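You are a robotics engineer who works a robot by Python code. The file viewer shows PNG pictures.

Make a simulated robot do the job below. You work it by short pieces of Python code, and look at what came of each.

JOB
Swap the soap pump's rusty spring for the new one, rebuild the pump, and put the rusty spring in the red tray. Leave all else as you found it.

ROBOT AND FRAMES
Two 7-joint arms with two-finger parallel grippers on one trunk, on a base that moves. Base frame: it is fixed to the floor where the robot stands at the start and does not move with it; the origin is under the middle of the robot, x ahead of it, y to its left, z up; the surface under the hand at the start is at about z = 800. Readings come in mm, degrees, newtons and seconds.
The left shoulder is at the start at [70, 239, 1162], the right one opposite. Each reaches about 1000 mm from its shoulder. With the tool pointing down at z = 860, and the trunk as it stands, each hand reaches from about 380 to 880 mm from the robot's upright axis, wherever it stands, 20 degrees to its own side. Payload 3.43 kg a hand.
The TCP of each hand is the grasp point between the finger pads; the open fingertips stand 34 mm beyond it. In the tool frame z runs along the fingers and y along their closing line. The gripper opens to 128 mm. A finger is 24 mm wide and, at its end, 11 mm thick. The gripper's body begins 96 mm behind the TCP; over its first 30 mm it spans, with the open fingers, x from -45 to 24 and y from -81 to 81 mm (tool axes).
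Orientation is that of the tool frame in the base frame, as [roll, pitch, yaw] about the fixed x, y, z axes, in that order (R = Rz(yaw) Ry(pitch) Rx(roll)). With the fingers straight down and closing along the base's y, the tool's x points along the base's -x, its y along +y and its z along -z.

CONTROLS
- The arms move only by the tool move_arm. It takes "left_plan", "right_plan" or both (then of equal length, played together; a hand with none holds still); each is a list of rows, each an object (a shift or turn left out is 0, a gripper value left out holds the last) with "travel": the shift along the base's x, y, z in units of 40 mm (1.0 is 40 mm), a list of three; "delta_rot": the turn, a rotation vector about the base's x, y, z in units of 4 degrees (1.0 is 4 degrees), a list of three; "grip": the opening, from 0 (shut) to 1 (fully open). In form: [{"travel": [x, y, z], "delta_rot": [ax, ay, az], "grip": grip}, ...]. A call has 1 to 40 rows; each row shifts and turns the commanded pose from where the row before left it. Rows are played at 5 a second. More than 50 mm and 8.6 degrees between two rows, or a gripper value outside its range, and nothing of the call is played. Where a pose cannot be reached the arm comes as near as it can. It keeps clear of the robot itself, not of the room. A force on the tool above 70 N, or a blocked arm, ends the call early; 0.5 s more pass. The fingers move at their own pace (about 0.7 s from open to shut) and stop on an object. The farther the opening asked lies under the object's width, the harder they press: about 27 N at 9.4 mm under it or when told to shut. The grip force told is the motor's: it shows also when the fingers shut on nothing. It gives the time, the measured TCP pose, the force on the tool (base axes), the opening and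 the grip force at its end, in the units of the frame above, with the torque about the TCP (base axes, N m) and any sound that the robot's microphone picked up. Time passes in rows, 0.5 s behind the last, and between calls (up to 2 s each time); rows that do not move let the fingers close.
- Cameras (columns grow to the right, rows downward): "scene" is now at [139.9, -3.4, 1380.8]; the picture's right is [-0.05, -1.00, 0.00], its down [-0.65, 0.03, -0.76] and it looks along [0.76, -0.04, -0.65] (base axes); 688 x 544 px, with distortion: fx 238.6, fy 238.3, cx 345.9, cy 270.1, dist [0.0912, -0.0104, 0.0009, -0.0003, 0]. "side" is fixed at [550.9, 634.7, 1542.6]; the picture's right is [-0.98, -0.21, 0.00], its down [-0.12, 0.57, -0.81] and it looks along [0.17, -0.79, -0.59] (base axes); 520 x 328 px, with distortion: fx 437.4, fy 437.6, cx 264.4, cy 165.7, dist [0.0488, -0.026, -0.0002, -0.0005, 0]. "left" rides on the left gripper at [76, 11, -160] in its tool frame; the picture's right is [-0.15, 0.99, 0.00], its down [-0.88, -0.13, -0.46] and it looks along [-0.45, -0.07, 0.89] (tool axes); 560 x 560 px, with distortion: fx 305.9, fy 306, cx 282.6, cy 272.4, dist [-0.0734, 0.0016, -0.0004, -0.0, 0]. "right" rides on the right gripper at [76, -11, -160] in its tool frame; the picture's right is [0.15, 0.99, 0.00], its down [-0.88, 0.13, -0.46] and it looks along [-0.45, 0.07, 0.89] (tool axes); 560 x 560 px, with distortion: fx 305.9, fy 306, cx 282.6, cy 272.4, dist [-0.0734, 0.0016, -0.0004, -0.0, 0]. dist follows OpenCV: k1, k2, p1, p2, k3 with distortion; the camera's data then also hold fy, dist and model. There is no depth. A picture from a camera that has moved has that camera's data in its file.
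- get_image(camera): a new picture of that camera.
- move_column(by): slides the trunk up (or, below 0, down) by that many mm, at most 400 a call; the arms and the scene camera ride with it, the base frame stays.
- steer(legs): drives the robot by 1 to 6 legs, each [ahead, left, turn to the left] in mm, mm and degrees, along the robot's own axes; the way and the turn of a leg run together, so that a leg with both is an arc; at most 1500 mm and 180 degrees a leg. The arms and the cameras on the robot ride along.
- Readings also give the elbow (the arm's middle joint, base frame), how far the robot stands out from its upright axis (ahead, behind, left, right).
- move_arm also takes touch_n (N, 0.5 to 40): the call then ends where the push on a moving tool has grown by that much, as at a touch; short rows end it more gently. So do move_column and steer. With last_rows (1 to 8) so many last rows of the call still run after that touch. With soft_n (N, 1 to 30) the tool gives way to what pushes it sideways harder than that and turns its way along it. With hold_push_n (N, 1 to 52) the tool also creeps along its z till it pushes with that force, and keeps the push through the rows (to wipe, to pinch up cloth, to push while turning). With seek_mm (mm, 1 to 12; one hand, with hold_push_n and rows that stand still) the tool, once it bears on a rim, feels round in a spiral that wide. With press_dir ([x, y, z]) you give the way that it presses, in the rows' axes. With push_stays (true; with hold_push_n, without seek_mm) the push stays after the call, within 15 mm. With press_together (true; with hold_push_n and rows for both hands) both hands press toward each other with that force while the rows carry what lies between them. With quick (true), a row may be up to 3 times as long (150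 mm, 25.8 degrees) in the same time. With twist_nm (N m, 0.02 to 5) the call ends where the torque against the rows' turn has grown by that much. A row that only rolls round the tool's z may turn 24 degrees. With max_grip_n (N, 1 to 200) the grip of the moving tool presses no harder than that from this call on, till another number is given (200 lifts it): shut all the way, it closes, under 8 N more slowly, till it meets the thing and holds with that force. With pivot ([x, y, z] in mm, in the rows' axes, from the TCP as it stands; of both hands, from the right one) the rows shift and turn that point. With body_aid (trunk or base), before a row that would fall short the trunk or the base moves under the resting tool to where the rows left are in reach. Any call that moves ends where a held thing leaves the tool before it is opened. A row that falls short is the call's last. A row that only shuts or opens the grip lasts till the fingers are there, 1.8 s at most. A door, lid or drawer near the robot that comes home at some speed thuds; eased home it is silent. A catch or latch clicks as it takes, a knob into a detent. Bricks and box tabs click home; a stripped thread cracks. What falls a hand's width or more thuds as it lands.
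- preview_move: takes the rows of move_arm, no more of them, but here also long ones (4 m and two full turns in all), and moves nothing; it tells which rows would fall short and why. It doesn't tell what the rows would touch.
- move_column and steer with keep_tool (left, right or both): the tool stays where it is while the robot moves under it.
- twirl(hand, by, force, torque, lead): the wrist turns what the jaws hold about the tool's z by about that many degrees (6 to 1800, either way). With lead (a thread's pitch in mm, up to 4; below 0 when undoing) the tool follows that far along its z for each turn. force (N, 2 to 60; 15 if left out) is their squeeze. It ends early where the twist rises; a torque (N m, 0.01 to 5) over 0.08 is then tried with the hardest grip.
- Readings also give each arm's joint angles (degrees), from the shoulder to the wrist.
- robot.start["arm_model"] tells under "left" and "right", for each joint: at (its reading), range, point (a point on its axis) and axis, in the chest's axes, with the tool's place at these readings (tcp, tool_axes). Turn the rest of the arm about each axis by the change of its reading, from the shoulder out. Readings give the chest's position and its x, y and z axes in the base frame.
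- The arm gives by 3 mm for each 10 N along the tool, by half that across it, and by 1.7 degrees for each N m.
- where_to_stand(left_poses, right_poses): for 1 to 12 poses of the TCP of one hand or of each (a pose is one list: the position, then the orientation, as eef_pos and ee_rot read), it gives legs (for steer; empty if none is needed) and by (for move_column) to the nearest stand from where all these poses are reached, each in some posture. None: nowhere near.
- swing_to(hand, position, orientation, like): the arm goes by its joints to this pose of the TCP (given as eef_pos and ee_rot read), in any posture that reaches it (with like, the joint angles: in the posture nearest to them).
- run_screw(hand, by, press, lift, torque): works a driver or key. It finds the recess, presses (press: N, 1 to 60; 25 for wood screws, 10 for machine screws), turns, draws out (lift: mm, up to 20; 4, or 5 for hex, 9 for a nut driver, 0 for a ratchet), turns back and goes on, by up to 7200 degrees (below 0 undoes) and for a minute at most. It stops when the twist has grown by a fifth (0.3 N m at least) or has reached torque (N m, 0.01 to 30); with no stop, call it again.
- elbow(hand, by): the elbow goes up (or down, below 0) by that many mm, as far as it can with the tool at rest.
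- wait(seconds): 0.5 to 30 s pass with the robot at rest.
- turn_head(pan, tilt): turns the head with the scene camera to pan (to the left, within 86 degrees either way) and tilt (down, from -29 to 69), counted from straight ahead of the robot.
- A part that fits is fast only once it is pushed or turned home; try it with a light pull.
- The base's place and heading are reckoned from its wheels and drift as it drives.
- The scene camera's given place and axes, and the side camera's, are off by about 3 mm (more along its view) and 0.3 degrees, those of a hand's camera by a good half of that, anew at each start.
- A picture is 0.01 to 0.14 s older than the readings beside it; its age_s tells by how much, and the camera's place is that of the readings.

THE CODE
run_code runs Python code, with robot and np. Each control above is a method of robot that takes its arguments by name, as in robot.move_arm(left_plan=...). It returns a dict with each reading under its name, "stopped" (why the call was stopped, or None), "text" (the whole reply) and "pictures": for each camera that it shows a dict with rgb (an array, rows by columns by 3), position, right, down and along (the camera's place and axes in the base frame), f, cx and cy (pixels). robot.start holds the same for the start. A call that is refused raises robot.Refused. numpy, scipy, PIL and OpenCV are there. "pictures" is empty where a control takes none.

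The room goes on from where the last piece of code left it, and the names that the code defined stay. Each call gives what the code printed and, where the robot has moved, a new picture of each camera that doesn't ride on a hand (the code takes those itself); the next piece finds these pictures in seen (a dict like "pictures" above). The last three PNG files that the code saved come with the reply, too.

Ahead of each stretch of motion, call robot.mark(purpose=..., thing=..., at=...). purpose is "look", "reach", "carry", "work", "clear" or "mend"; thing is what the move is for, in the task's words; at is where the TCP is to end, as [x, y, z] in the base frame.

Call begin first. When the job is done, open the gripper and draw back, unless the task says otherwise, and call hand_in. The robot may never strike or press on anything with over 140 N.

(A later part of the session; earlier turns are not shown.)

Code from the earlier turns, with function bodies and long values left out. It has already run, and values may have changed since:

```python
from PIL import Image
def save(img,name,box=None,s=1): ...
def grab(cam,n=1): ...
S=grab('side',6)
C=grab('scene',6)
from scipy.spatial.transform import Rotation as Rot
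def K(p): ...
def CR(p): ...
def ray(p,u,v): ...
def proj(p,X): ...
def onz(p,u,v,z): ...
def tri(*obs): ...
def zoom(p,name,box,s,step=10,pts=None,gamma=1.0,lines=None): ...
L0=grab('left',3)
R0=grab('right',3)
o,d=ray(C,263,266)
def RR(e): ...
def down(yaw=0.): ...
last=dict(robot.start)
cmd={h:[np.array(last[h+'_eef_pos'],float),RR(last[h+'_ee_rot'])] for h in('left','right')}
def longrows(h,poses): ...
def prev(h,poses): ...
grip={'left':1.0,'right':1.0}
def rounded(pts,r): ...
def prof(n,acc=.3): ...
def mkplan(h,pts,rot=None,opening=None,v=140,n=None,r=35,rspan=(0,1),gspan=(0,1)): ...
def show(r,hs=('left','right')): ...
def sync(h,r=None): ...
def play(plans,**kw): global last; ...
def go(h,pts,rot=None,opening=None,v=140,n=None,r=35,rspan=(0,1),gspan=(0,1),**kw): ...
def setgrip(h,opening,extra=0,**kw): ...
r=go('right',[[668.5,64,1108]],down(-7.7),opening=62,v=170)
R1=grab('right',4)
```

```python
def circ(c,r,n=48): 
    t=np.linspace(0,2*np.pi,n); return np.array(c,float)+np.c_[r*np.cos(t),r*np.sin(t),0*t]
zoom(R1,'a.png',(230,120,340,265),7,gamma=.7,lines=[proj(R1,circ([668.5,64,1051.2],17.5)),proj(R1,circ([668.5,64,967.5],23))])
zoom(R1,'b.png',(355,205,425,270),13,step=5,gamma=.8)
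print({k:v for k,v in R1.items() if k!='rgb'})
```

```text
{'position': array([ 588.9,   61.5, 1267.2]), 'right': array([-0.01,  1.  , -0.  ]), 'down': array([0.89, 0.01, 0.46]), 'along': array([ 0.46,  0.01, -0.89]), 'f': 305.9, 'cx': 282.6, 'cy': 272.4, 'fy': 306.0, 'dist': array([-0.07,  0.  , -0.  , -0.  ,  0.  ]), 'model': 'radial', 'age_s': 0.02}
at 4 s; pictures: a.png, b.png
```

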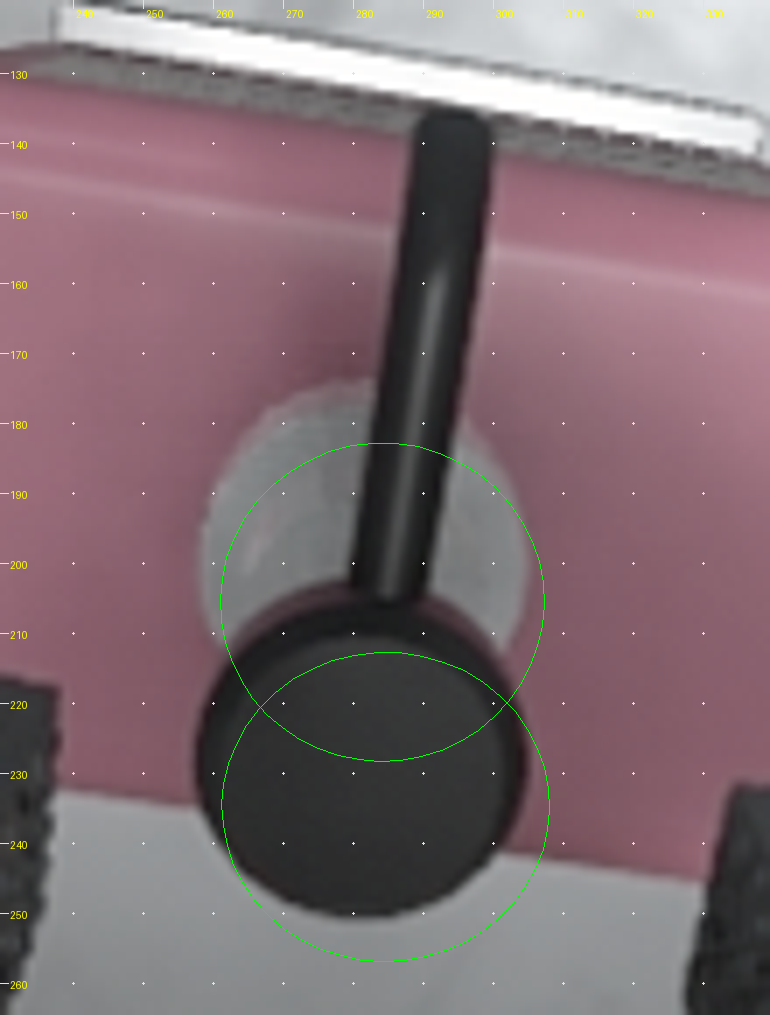

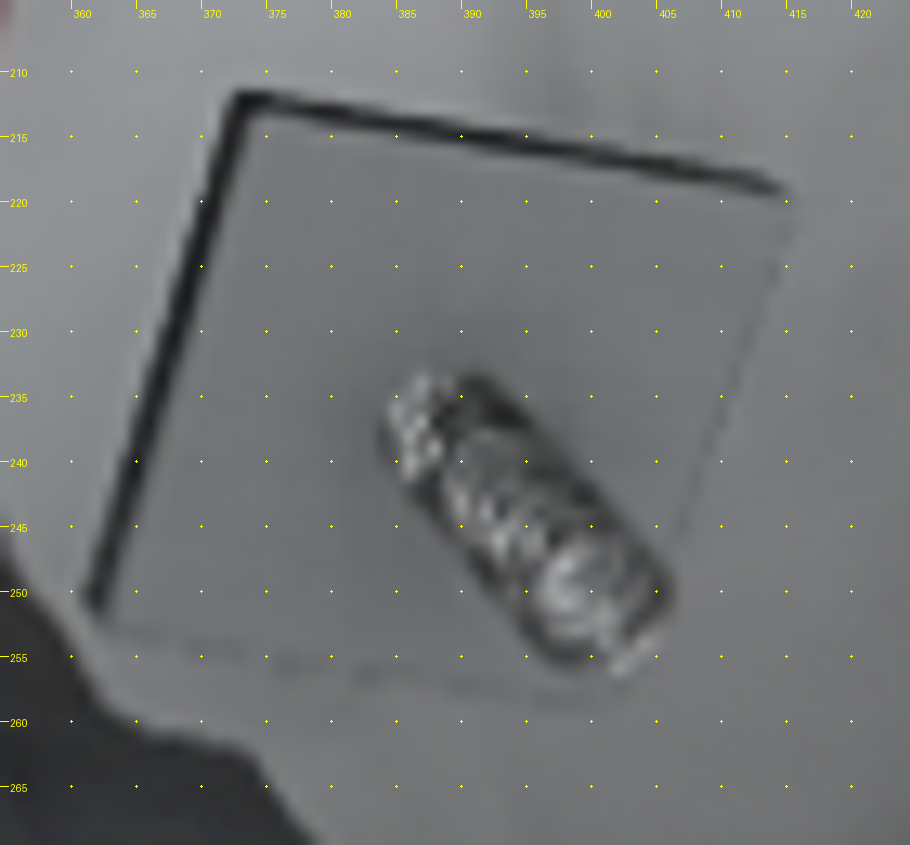

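```python
print('head top',tri((C,309.3,233.7),(S,267.2,197.2),(R1,281.3,230.5)),tri((S,267.2,197.2),(R1,281.3,230.5)),tri((C,309.3,233.7),(R1,281.3,230.5)), onz(R1,281.3,230.5,1051))
print('collar',onz(R1,281.4,201,967))
print('plate corner',tri((C,274,287.3),(R1,374,213.3)),tri((C,253.5,286),(R1,415.5,219.7)))
print('plate corner L',tri((L0,270.5,312.4),(R1,374,213.3)),tri((L0,304.2,312.2),(R1,415.5,219.7)))
print('spring base',tri((C,266.5,278.7),(R1,388.7,237.7)),tri((L0,287.3,327.5),(R1,388.7,237.7)))
print('spring top',tri((C,263.2,266.8),(R1,400.5,251.5)))
for u,v in[(104,148),(190,157),(186,254),(111,246)]:print('tray',onz(R1,u,v,820))
print('holder',onz(R1,238,120,825),onz(R1,339,136,825))
print('nozzle',onz(R1,294.5,138,1032),onz(R1,285,203,1043))
print('table edge',onz(R1,150,22,800),onz(R1,300,41,800),onz(R1,496,88,800),onz(R1,415,305,800))
def tool(r,h,X):
    return np.array(r[h+'_eef_pos'])+RR(r[h+'_ee_rot']).apply(np.array(X,float))
o=last['right_opening']/2
ls=[proj(R1,tool(last,'right',[[12,s*o,-30],[12,s*o,34],[-12,s*o,34],[-12,s*o,-30]])) for s in(1,-1)]
zoom(R1,'a.png',(190,200,380,320),6,gamma=.6,lines=ls)
```

```text
head top (array([ 667.02,   62.79, 1051.  ]), [1.37, 2.26, 2.57]) (array([ 667.49,   61.3 , 1049.49]), [2.17, 2.17]) (array([ 663.64,   62.6 , 1053.37]), [1.12, 1.12]) [ 664.67   61.49 1051.  ]
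collar [663.41  61.25 967.  ]
plate corner (array([717.75, 204.88, 814.22]), [2.11, 2.11]) (array([726.39, 272.02, 814.86]), [2.54, 2.54])
plate corner L (array([718.68, 203.73, 810.62]), [0.1, 0.1]) (array([727.71, 271.39, 810.68]), [0.32, 0.32])
spring base (array([755.13, 233.92, 819.39]), [3.61, 3.61]) (array([757.17, 232.25, 815.07]), [0.73, 0.73])
spring top (array([756.43, 234.32, 871.39]), [2.98, 2.98])
tray [ 624.9  -189.11  820.  ]
tray [638.57 -67.27 820.  ]
tray [786.76 -91.07 820.  ]
tray [ 773.79 -212.63  820.  ]
holder [591.07   2.83 825.  ] [608.98 137.36 825.  ]
nozzle [ 601.55   70.14 1032.  ] [ 646.     63.99 1043.  ]
table edge [ 472.62 -108.8   800.  ] [495.73  82.51 800.  ] [537.58 356.49 800.  ] [892.55 309.57 800.  ]
at 4 s; pictures: a.png
```

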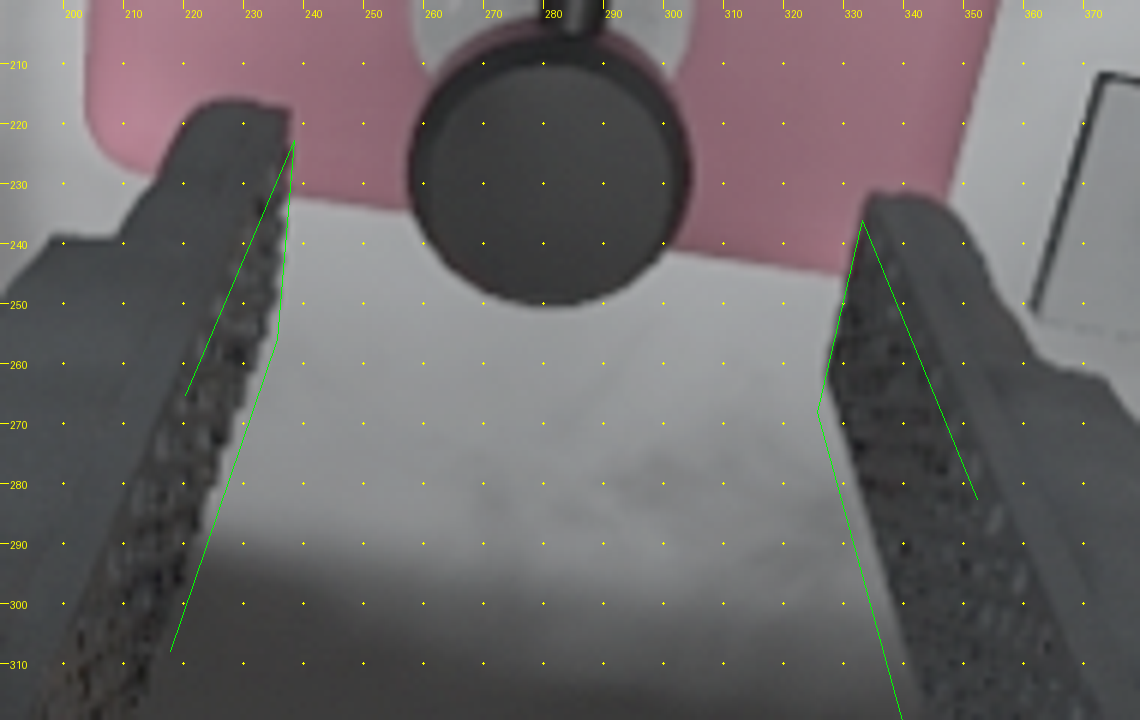

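```python
S1=grab('side',5);C1=grab('scene',5)
def fingerlines(p,r,h,zb=-30):
    o=r[h+'_opening']/2; ls=[]
    for s in(1,-1):
        for t in (0,11):
            ls.append(proj(p,tool(r,h,[[12,s*(o+t),zb],[12,s*(o+t),34],[-12,s*(o+t),34],[-12,s*(o+t),zb]])))
    return ls
zoom(S1,'a.png',(235,140,305,225),11,gamma=.55,lines=fingerlines(S1,last,'right',10))
zoom(C1,'b.png',(275,195,345,262),13,gamma=.6,lines=fingerlines(C1,last,'right',10))
```

```text
at 4 s; pictures: a.png, b.png
```

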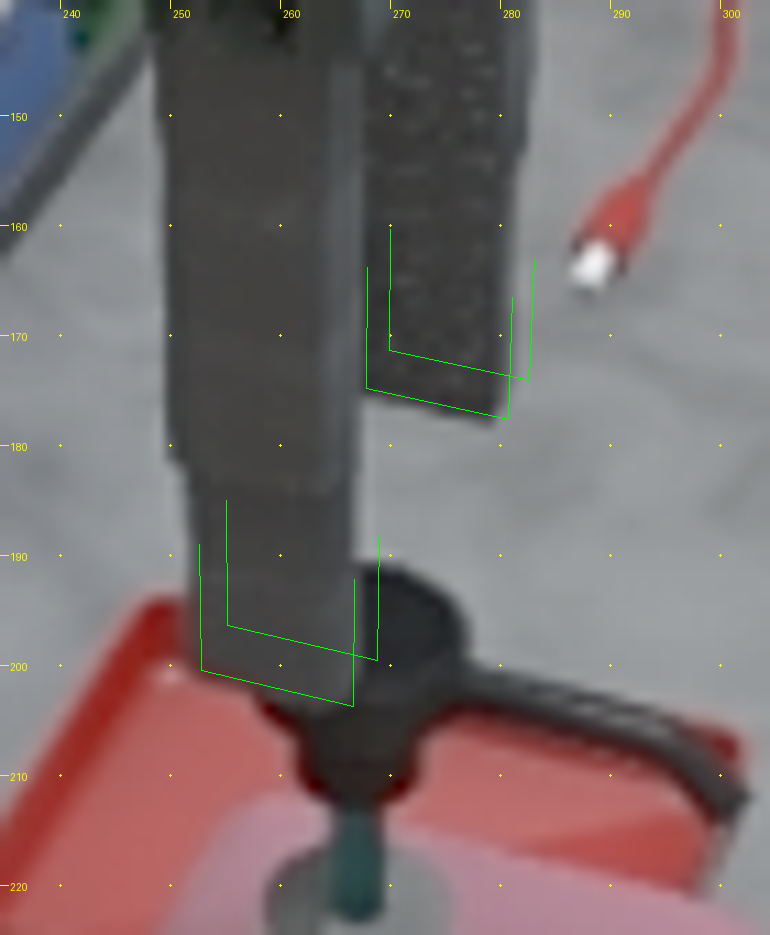

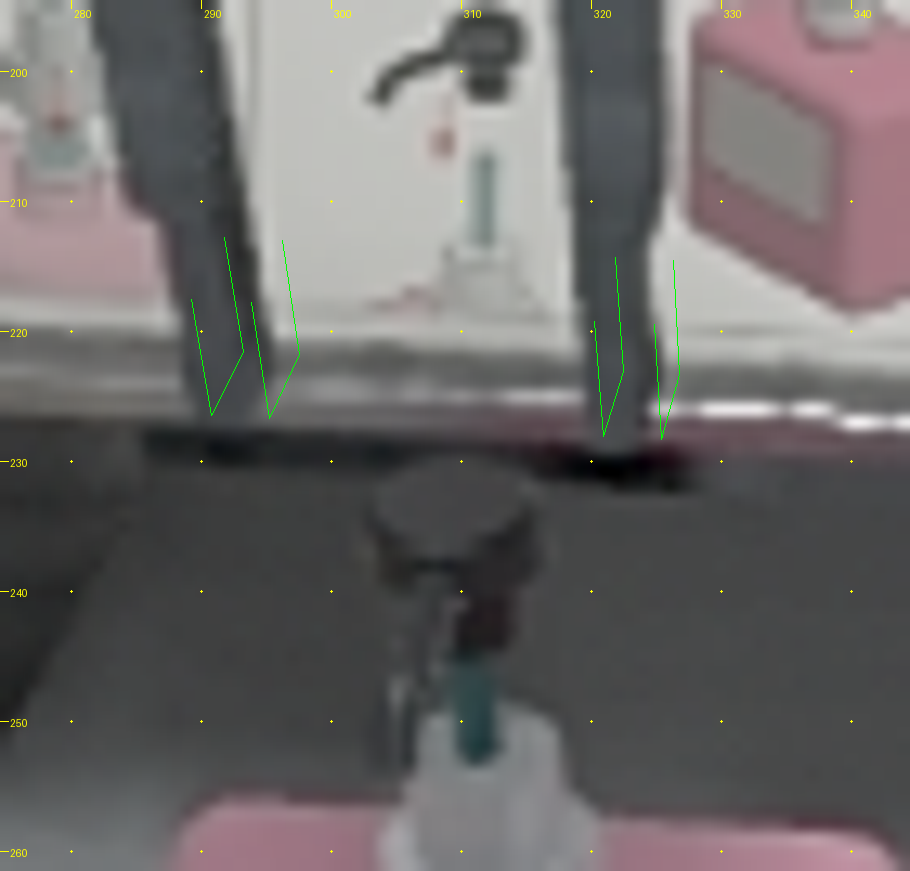

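```python
OFF={'side':(0.6,-0.5),'scene':(1.8,-1.2),'right':(-0.3,5.0),'left':(0,0)}
def cor(p,cam):
    q=dict(p);q['cx']=p['cx']-OFF[cam][0];q['cy']=p['cy']-OFF[cam][1];return q
Cc,Sc,Rc=cor(C,'scene'),cor(S,'side'),cor(R1,'right')
print('head top',tri((Cc,309.3,233.7),(Sc,267.2,197.2),(Rc,281.3,230.5)))
print('collar top',tri((Cc,311.5,252.3),(Sc,267,221.8)))
print('collar shoulder',tri((Cc,312,259.7),(Sc,267,232),(Rc,281.4,201)))
print('plate corner',tri((Cc,274,287.3),(Rc,374,213.3)),tri((Cc,253.5,286),(Rc,415.5,219.7)))
print('spring base',tri((Cc,266.5,278.7),(Rc,388.7,237.7)))
print('spring top',tri((Cc,263.2,266.8),(Rc,400.5,251.5)))
print('shelf leg',tri((Cc,384,265.7),(Sc,226,204)))
AX=np.array([668,61.])
def cyl(p,xy,spec): return [proj(p,circ([xy[0],xy[1],z],r)) for z,r in spec]
zoom(Sc,'a.png',(240,182,310,260),13,gamma=.6,lines=cyl(Sc,AX,[(1050,15.5),(1038,17.5),(1022,10),(992,15.5),(966,23),(948,23),(942,18)]))
```

```text
head top (array([ 668.65,   60.69, 1052.27]), [1.55, 0.86, 0.79])
collar top (array([669.26,  59.86, 993.28]), [1.01, 1.01])
collar shoulder (array([668.54,  60.81, 968.34]), [1.06, 0.7, 0.49])
plate corner (array([726.43, 203.69, 811.54]), [0.47, 0.47]) (array([734.9 , 271.33, 812.87]), [0.01, 0.01])
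spring base (array([764.34, 232.94, 817.01]), [0.97, 0.97])
spring top (array([764.25, 232.91, 870.68]), [0.47, 0.47])
shelf leg (array([ 829.43, -187.12,  801.17]), [3.66, 3.66])
at 4 s; pictures: a.png
```

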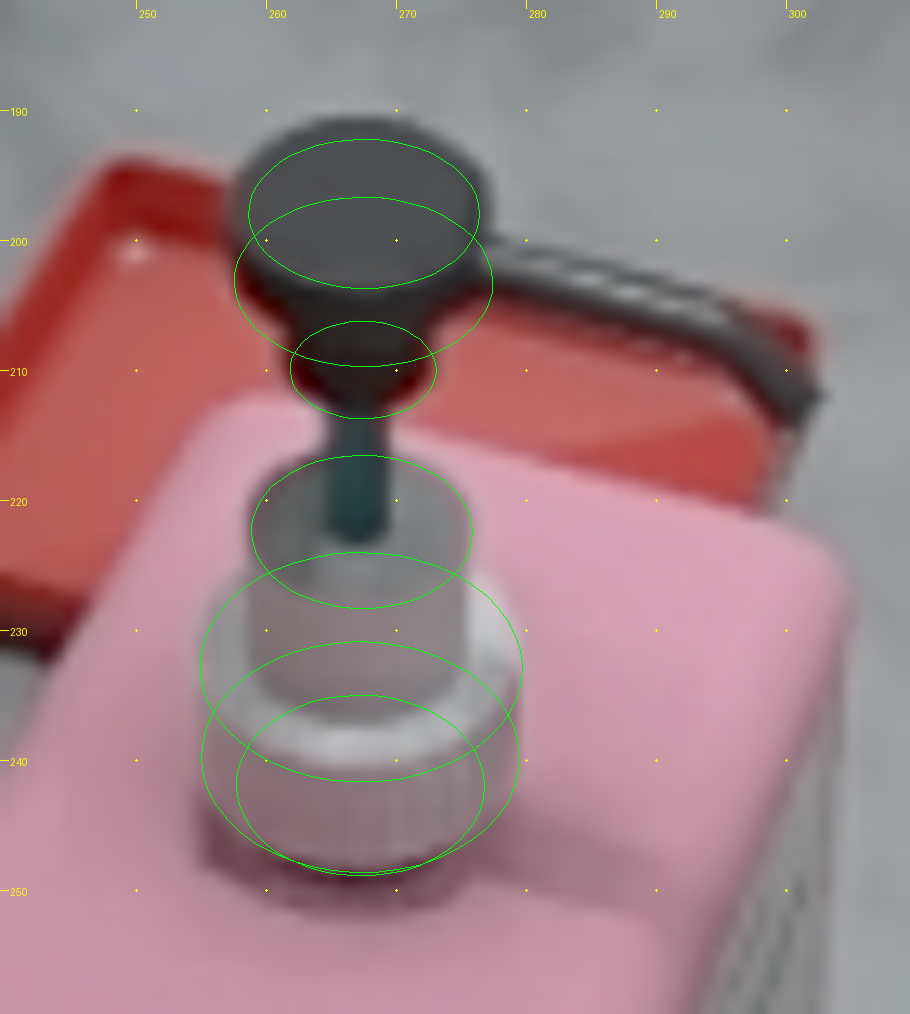

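```python
AX=np.array([668.7,60.8])
cmd['right'][0]=np.array(last['right_eef_pos'],float)
r=go('right',[[AX[0],AX[1],1060]],opening=48,v=70)
R2=grab('right',4)
zoom(R2,'a.png',(200,130,370,320),5,gamma=.6,lines=fingerlines(cor(R2,'right'),last,'right')+cyl(cor(R2,'right'),AX,[(1052,15.5),(1050,17.5)]))
```

```text
t 5.1 stopped: None
  right [668.9, 59.9, 1059.0] [-179.9, 0.0, 172.2] F [0.0, 0.5, -0.7] T [0.02, -0.01, 0.04] open 49.0 gf 0.1
   right joints allow a turn about the tool's z of : [300.0, -60.0]
at 5 s; pictures: scene, side, a.png
```

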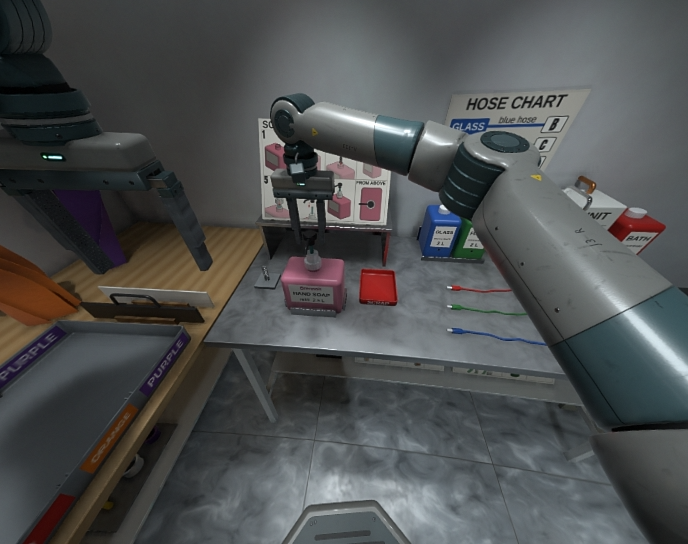

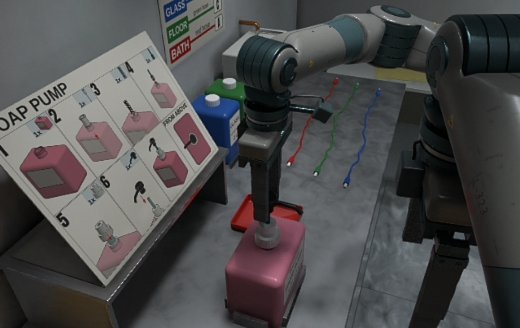

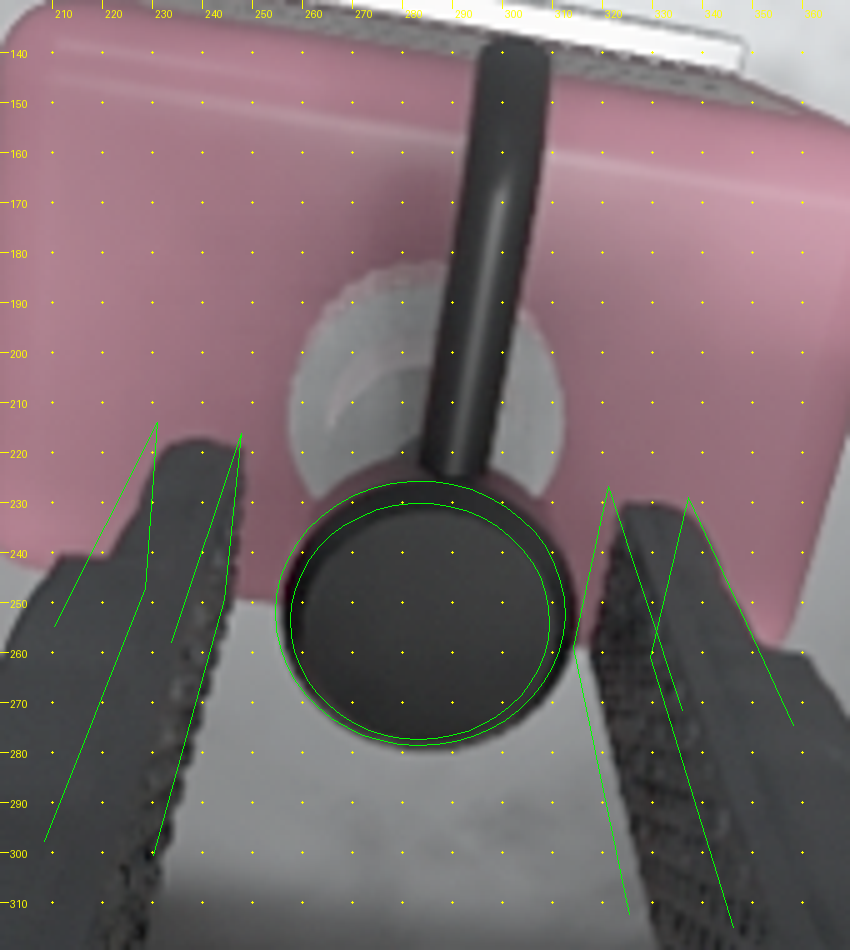

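```python
Rm=RR(last['right_ee_rot'])
print(Rm.inv().apply(R2['position']-np.array(last['right_eef_pos'])),np.round(Rm.inv().apply(CR(R2)),4).tolist())
st=robot.start
for h,p in(('left',L0),('right',R0)):
    Rm=RR(st[h+'_ee_rot']);print(h,Rm.inv().apply(p['position']-np.array(st[h+'_eef_pos'])),np.round(Rm.inv().apply(CR(p)),4).tolist())
print(R1['position'],R2['position'],R2['position']-R1['position'])
print(np.round(CR(R1),4).tolist(),np.round(CR(R2),4).tolist())
def ortho(M):
    u,s,vt=np.linalg.svd(np.array(M,float));return u@vt
TC={'left':[np.array([76,11,-160.]),ortho([[-.15,.99,0],[-.88,-.13,-.46],[-.45,-.07,.89]])],
    'right':[np.array([76,-11,-160.]),ortho([[.15,.99,0],[-.88,.13,-.46],[-.45,.07,.89]])]}
def toolcam(p,h):
    q=dict(p);q['position']=TC[h][0];q['right'],q['down'],q['along']=TC[h][1];return q
T=toolcam(R2,'right')
for o in (63.1/2,49/2):
    print(proj(T,[[12,-o,34],[12,o,34],[-12,o,34]]).tolist())
```

```text
[  75.88  -10.77 -159.28] [[0.1478, 0.989, 0.0001], [-0.8807, 0.1317, -0.4551], [-0.4501, 0.0673, 0.8905]]
left [  76.88   10.8  -159.27] [[-0.1457, 0.9893, 0.0006], [-0.881, -0.1295, -0.4552], [-0.4503, -0.067, 0.8904]]
right [  76.97  -12.37 -158.03] [[0.144, 0.9896, 0.0019], [-0.88, 0.1289, -0.4572], [-0.4526, 0.0641, 0.8894]]
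[ 588.9   61.5 1267.2] [ 592.3   59.8 1218.3] [  3.4  -1.7 -48.9]
[[-0.0129, 0.9999, -0.0001], [0.89, 0.0115, 0.4558], [0.4558, 0.0058, -0.8901]] [[-0.0122, 0.9999, -0.0018], [0.8905, 0.0117, 0.4549], [0.4549, 0.004, -0.8906]]
[[236.67661745561583, 218.80779579309365], [330.7269005271397, 232.30819770001182], [323.30945062827794, 264.23377299472753]]
[[247.35547085638373, 220.30801279949793], [320.438344990976, 230.79974636637837], [313.50220565118946, 262.89092510513393]]
at 5 s; pictures: none, as the robot has not moved
```

```python
OFF['right']=(-2.2,1.3)
def tcam(p,h): return cor(toolcam(p,h),h)
print(onz(tcam(R2,'right'),285.2,254.7,7), onz(tcam(R1,'right'),281.3,230.5,56.5))
print(onz(tcam(R2,'right'),285,213.5,91), onz(tcam(R1,'right'),281.4,201,140.5))
```

```text
[2.02 0.63 7.  ] [-0.8  -1.75 56.5 ]
[ 2.39  0.64 91.  ] [ -0.03  -2.5  140.5 ]
at 5 s; pictures: none, as the robot has not moved
```

```python
r=setgrip('right',0,extra=2)
HEADGRIP=dict(r); HEADCMD=cmd['right'][0].copy()
R3=grab('right',4); C3=grab('scene',4); S3=grab('side',4)
robot.mark(purpose='work',thing='pump head',at=[AX[0],AX[1],1095])
r=go('right',[[AX[0],AX[1],1095]],n=10,touch_n=30)
R4=grab('right',4); C4=grab('scene',4); S4=grab('side',4)
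def side_by(name,items,gamma=.7):
    ims=[]
    for it in items:
        p,box,s=it[:3]
        zoom(p,'_t.jpg'.replace('.jpg','.bmp'),box,s,gamma=gamma,lines=it[3] if len(it)>3 else None); ims.append(Image.open('_t.bmp').copy())
    W=sum(i.width for i in ims);H=max(i.height for i in ims);o=Image.new('RGB',(W,H));x=0
    for i in ims:o.paste(i,(x,0));x+=i.width
    o.save(name)
side_by('a.png',[(R3,(220,130,350,300),4.5),(R4,(220,130,350,300),4.5)])
side_by('b.png',[(C4,(285,205,340,280),10),(S4,(240,160,310,260),7.5)])
```

```text
t 6.0 stopped: None
  right [669.1, 60.1, 1059.0] [-179.8, -0.1, 172.2] F [0.7, -0.1, 0.2] T [0.01, -0.02, 0.04] open 34.7 gf 27.0
   left_mean force : [0.17, 0.02, -0.12]
   right_mean force : [0.32, 0.15, 0.38]
   right joints allow a turn about the tool's z of : [300.0, -60.0]
t 8.3 stopped: None
  right [667.4, 60.8, 1093.6] [-179.8, 0.0, 172.2] F [0.3, 0.2, 0.1] T [0.0, -0.02, -0.01] open 34.7 gf 27.3
   right joints allow a turn about the tool's z of : [290.0, -60.0]
   heard : pop
at 8 s; pictures: scene, side, a.png, b.png
```

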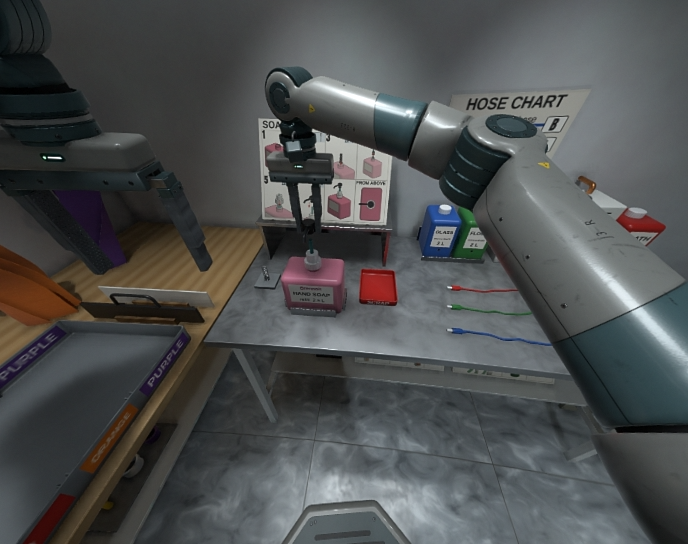

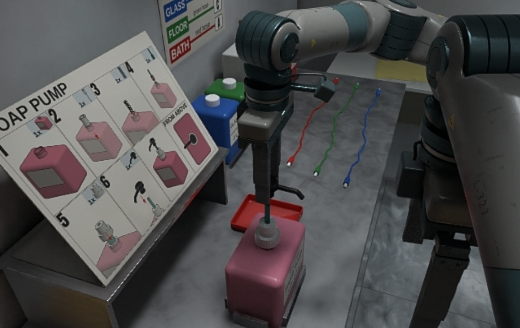

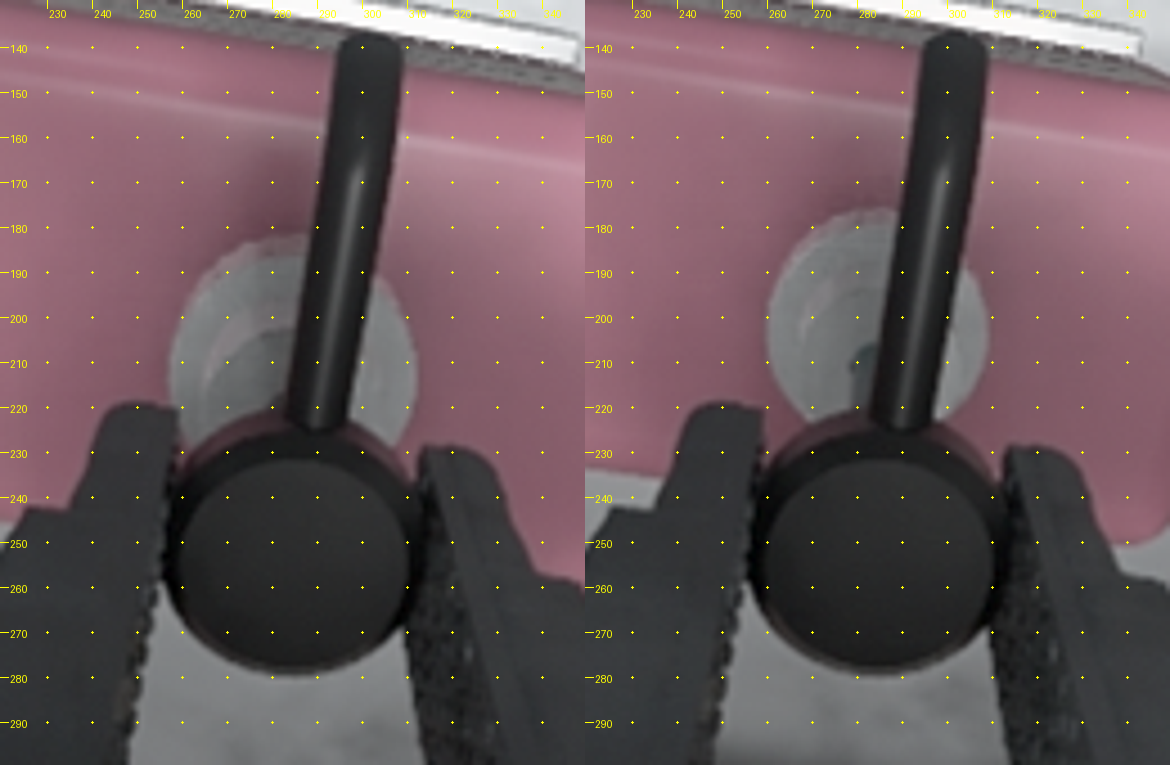

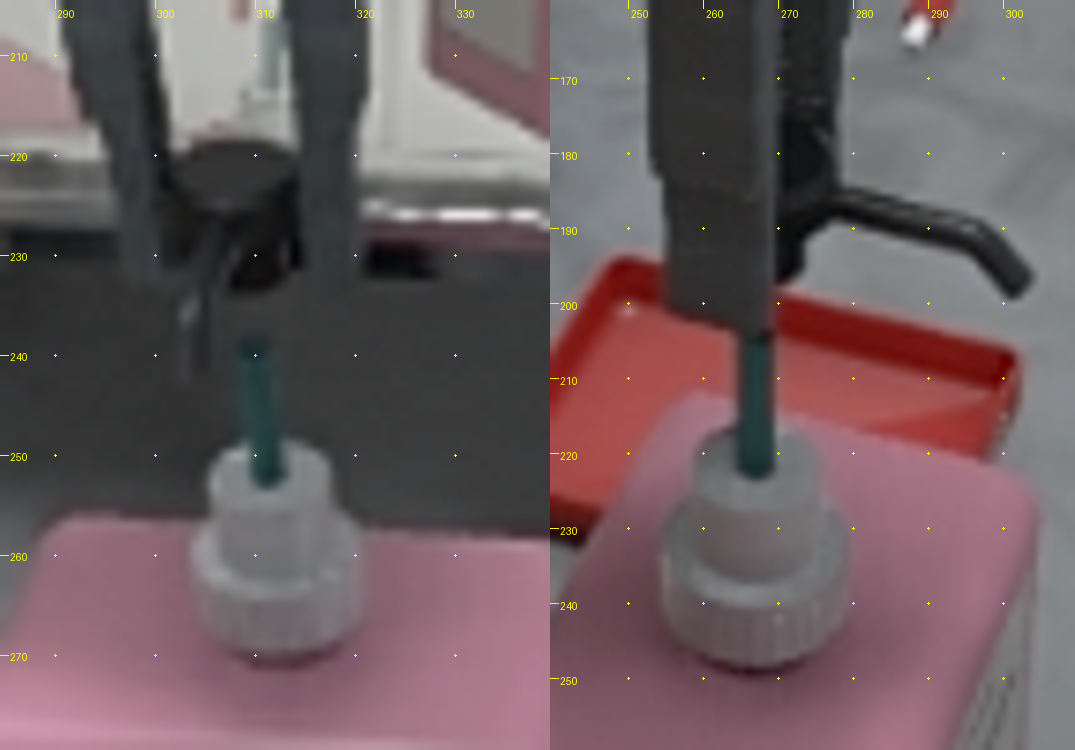

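```python
robot.mark(purpose='reach',thing='pump collar',at=[AX[0],AX[1],984])
cmd['left']=[np.array([448.3,269.55,1168.05]),down(0)]
pr=mkplan('right',[[540,-320,1085]],n=17)
pl=mkplan('left',[[AX[0],AX[1],1090]],down(0),opening=64,n=17)
print(robot.preview_move(left_plan=pl[0],right_plan=pr[0])['text'])
r=play({'left':pl,'right':pr})
print(r['left_joint angles'],r['right_joint angles'])
L1=grab('left',4); S5=grab('side',4); C5=grab('scene',4); RL1=dict(r)
def tfing(p,h,o,zb=-30):
    T=tcam(p,h);return [proj(T,[[12,s*o/2,zb],[12,s*o/2,34],[-12,s*o/2,34],[-12,s*o/2,zb]]) for s in(1,-1)]
zoom(L1,'a.png',(200,160,370,310),6.5,gamma=.7,lines=tfing(L1,'left',r['left_opening']))
```

```text
every row is in reach
t 12.8 stopped: None
  left [666.9, 60.2, 1089.9] [-179.9, -0.2, -179.9] F [0.4, 0.5, -0.2] T [0.01, -0.04, -0.01] open 66.3 gf 0.0
  right [539.1, -321.0, 1084.7] [-179.9, 0.0, 172.2] F [-0.1, -0.7, -0.2] T [0.01, 0.02, -0.02] open 34.7 gf 26.9
   left joints allow a turn about the tool's z of : [230.0, -110.0]
   right joints allow a turn about the tool's z of : [290.0, -50.0]
[105.3, 17.5, -89.0, 77.5, 103.1, -98.4, 61.1] [104.5, 55.5, -83.6, 110.2, -75.8, 104.2, -115.4]
at 13 s; pictures: scene, side, a.png
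```

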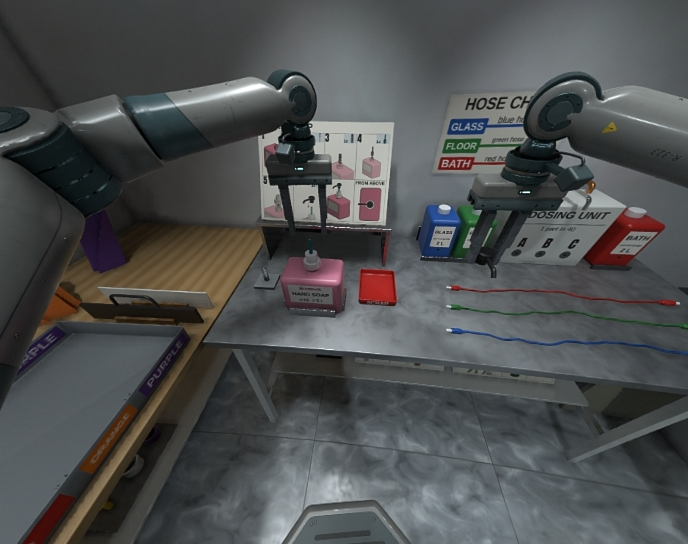

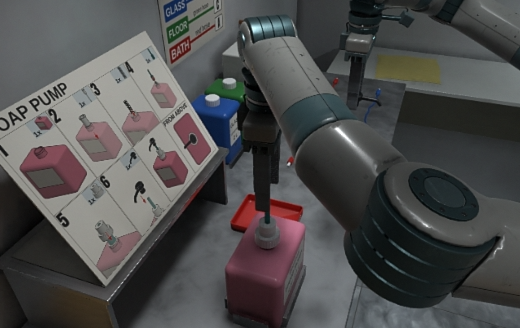

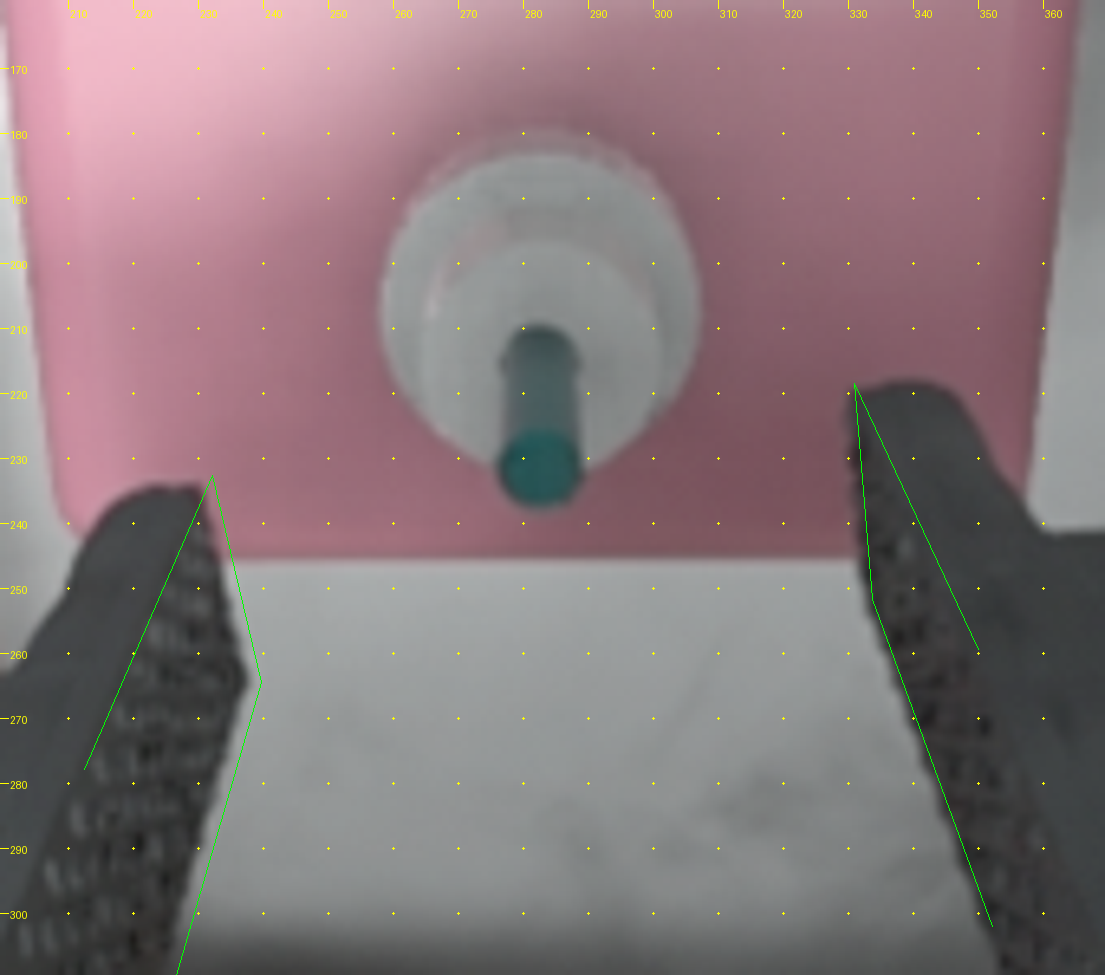

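```python
OFF['left']=(1.8,-0.8)
T=tcam(L1,'left')
for u,v,z in[(282.6,231.6,52),(282.5,215,97),(282.5,207.3,122)]:
    X=onz(T,u,v,z);print(X,tool(RL1,'left',X))
print(L1['position']-down(0).apply(TC['left'][0]))
side_by('b.png',[(C5,(285,205,340,280),10,fingerlines(cor(C5,'scene'),RL1,'left',10)),(S5,(240,160,310,260),7.5,fingerlines(cor(S5,'side'),RL1,'left',10))])
print(tri((cor(C5,'scene'),309.8,238.7),(cor(L1,'left'),282.6,231.6)))
save(L1['rgb'],'a.png',(60,0,500,330),2.4)
```

```text
[ 1.74  0.82 52.  ] [ 664.98   60.93 1037.91]
[ 0.91  0.78 97.  ] [665.65  60.81 992.9 ]
[  0.95   0.88 122.  ] [665.52  60.86 967.9 ]
[ 667.4   61.1 1090.8]
(array([ 664.79,   60.01, 1040.42]), [2.42, 2.42])
at 13 s; pictures: b.png, a.png
```

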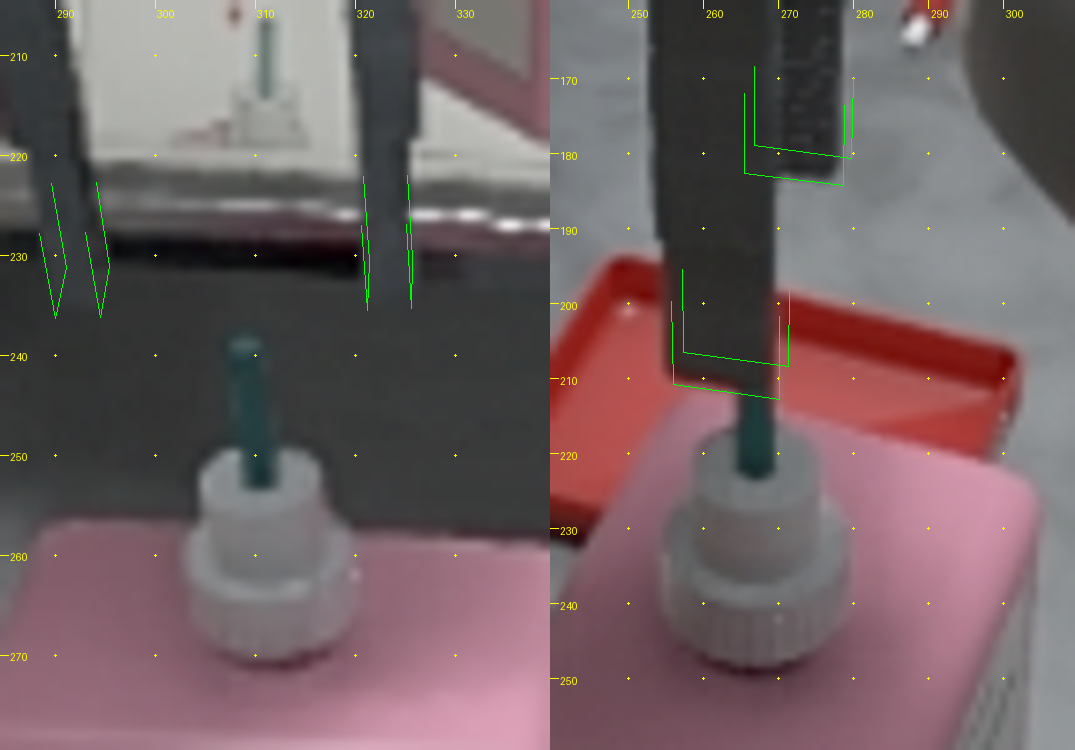

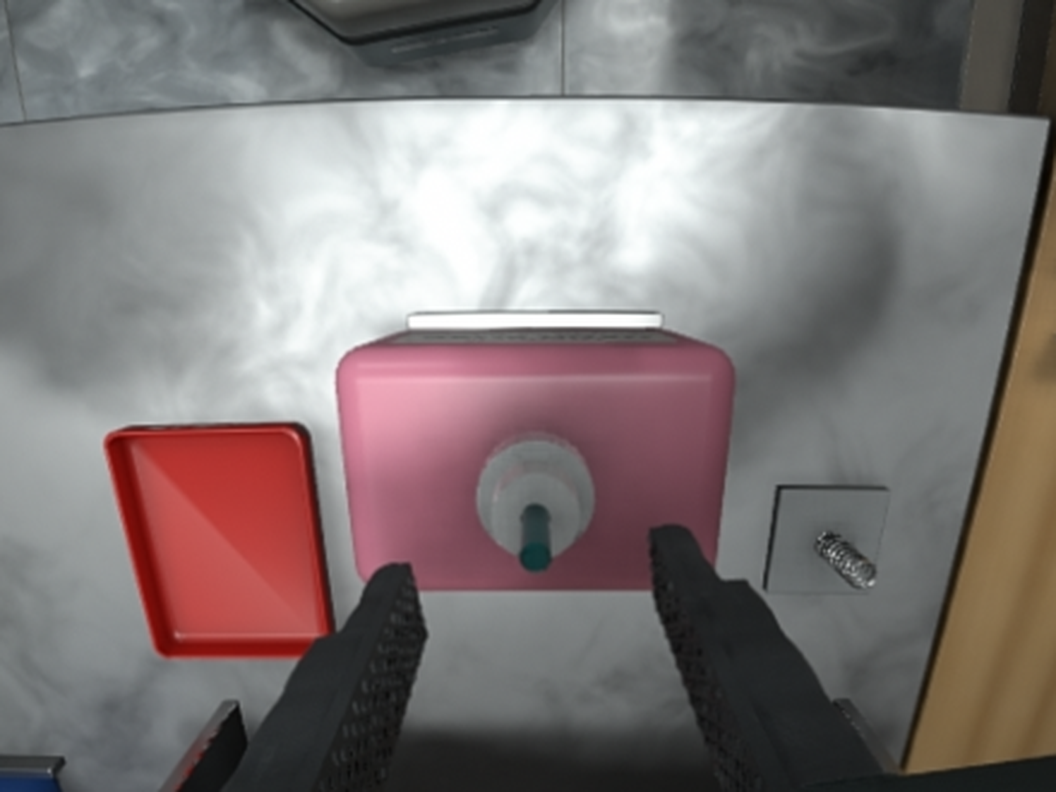

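```python
AXL=np.array([AX[0]-0.6,AX[1]+0.8])   # axis in the left hand's commanded frame
r=go('left',[[AXL[0],AXL[1],984.5]],opening=57,v=100)
L2=grab('left',4); S6=grab('side',4); C6=grab('scene',4); RL2=dict(r)
T=tcam(L2,'left'); zt=984.5
zoom(L2,'a.png',(210,190,360,340),6.5,gamma=.7,lines=tfing(L2,'left',r['left_opening'])+cyl(T,[0,0],[(zt-1037,4.5),(zt-992,15.5),(zt-967,23)]))
side_by('b.png',[(C6,(285,215,340,290),10,fingerlines(cor(C6,'scene'),r,'left',10)),(S6,(235,180,305,280),7.5,fingerlines(cor(S6,'side'),r,'left',10))])
```

```text
t 14.7 stopped: None
  left [666.7, 60.7, 984.4] [179.7, 0.0, -180.0] F [0.1, -0.1, 0.0] T [0.0, 0.01, 0.03] open 56.7 gf 0.0
   left joints allow a turn about the tool's z of : [230.0, -110.0]
at 15 s; pictures: scene, side, a.png, b.png
```

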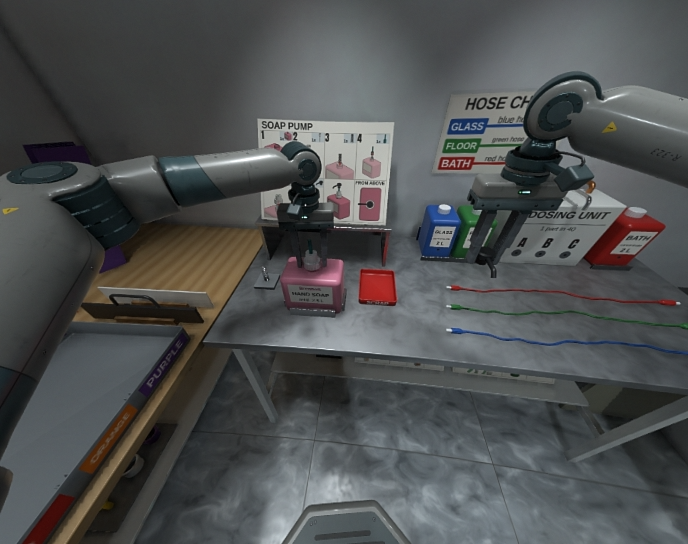

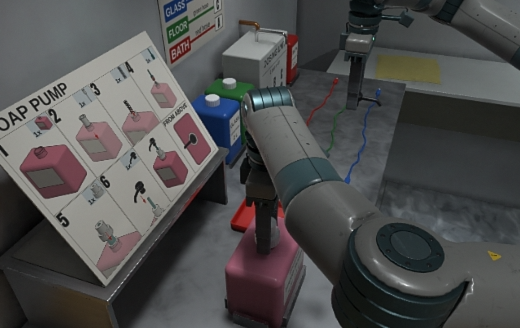

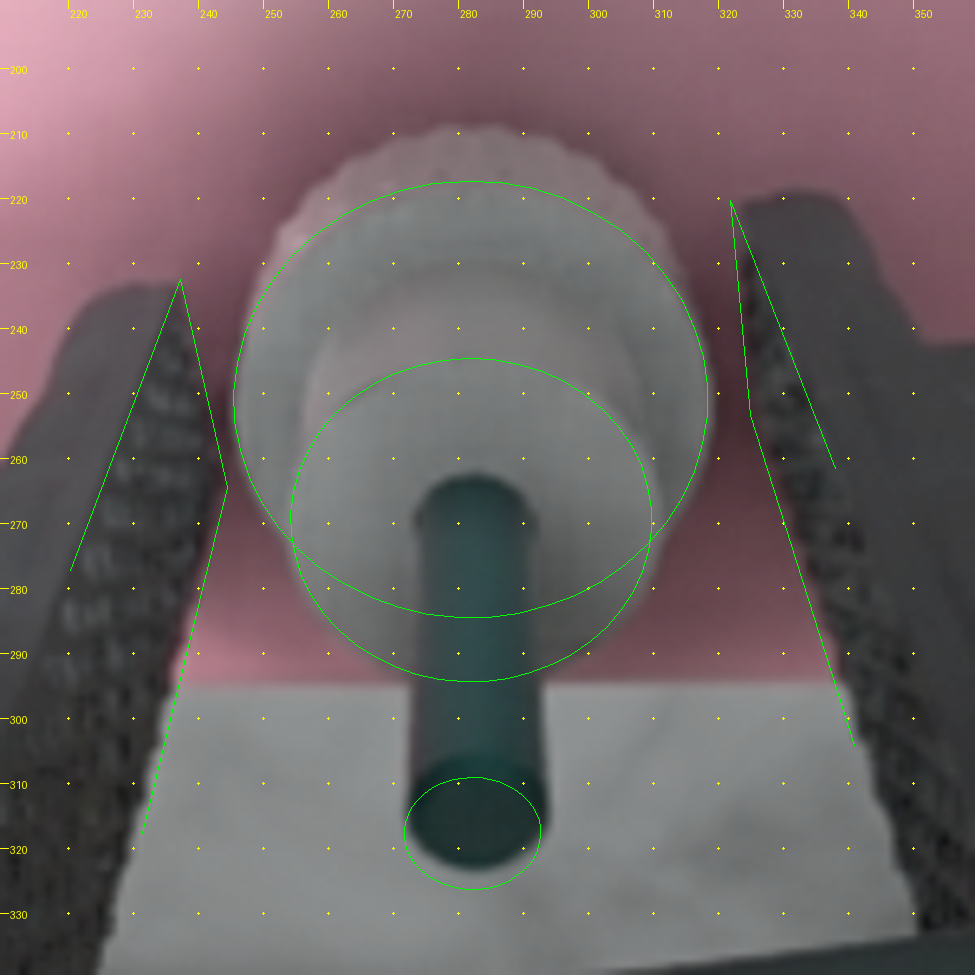

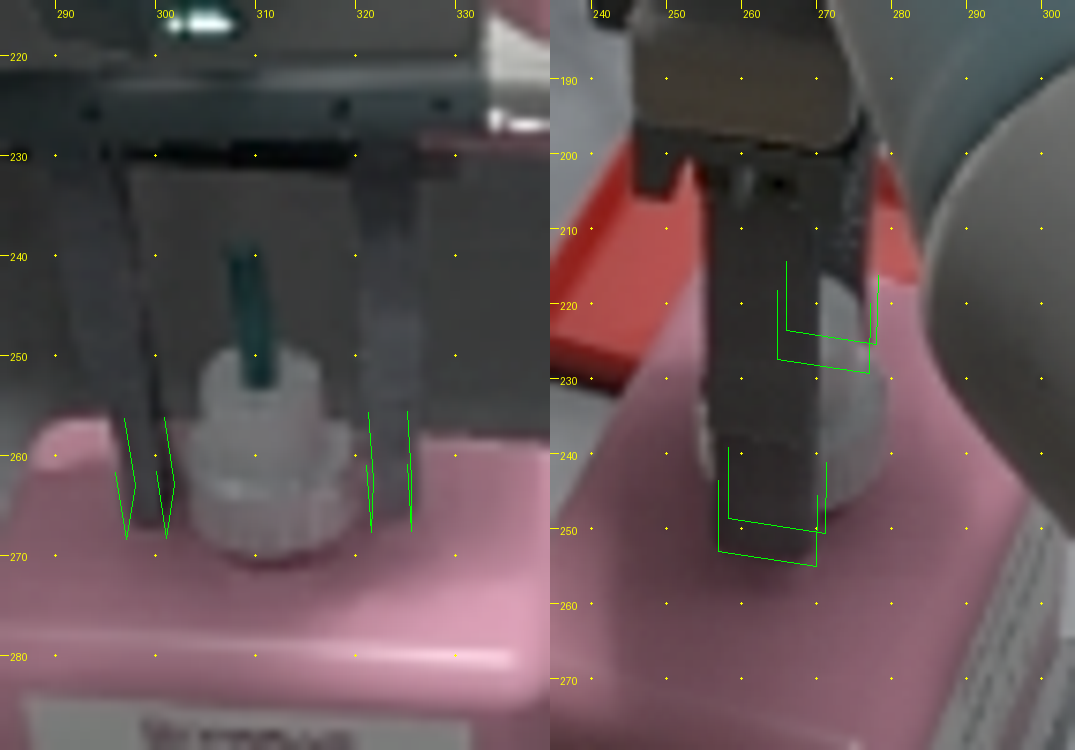

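```python
robot.mark(purpose='work',thing='pump collar',at=[AXL[0],AXL[1],992])
r=robot.twirl(hand='left',by=-1080,force=25,torque=1.5,lead=-3); last=r
show(r,['left'])
L3=grab('left',4); S7=grab('side',4); C7=grab('scene',4); RL3=dict(r)
zoom(L3,'a.png',(210,190,360,340),6.5,gamma=.7)
side_by('b.png',[(C7,(285,215,340,290),10),(S7,(235,180,305,280),7.5)])
```

```text
t 39.9 stopped: it has come off its thread and is still held
  left [666.4, 60.8, 995.7] [-179.4, -0.3, -90.0] F [0.3, -0.5, -0.9] T [-0.01, 0.0, 0.0] open 45.8 gf 26.8
   fingers rolled : -630.0
   strokes : 5
at 40 s; pictures: scene, side, a.png, b.png
```

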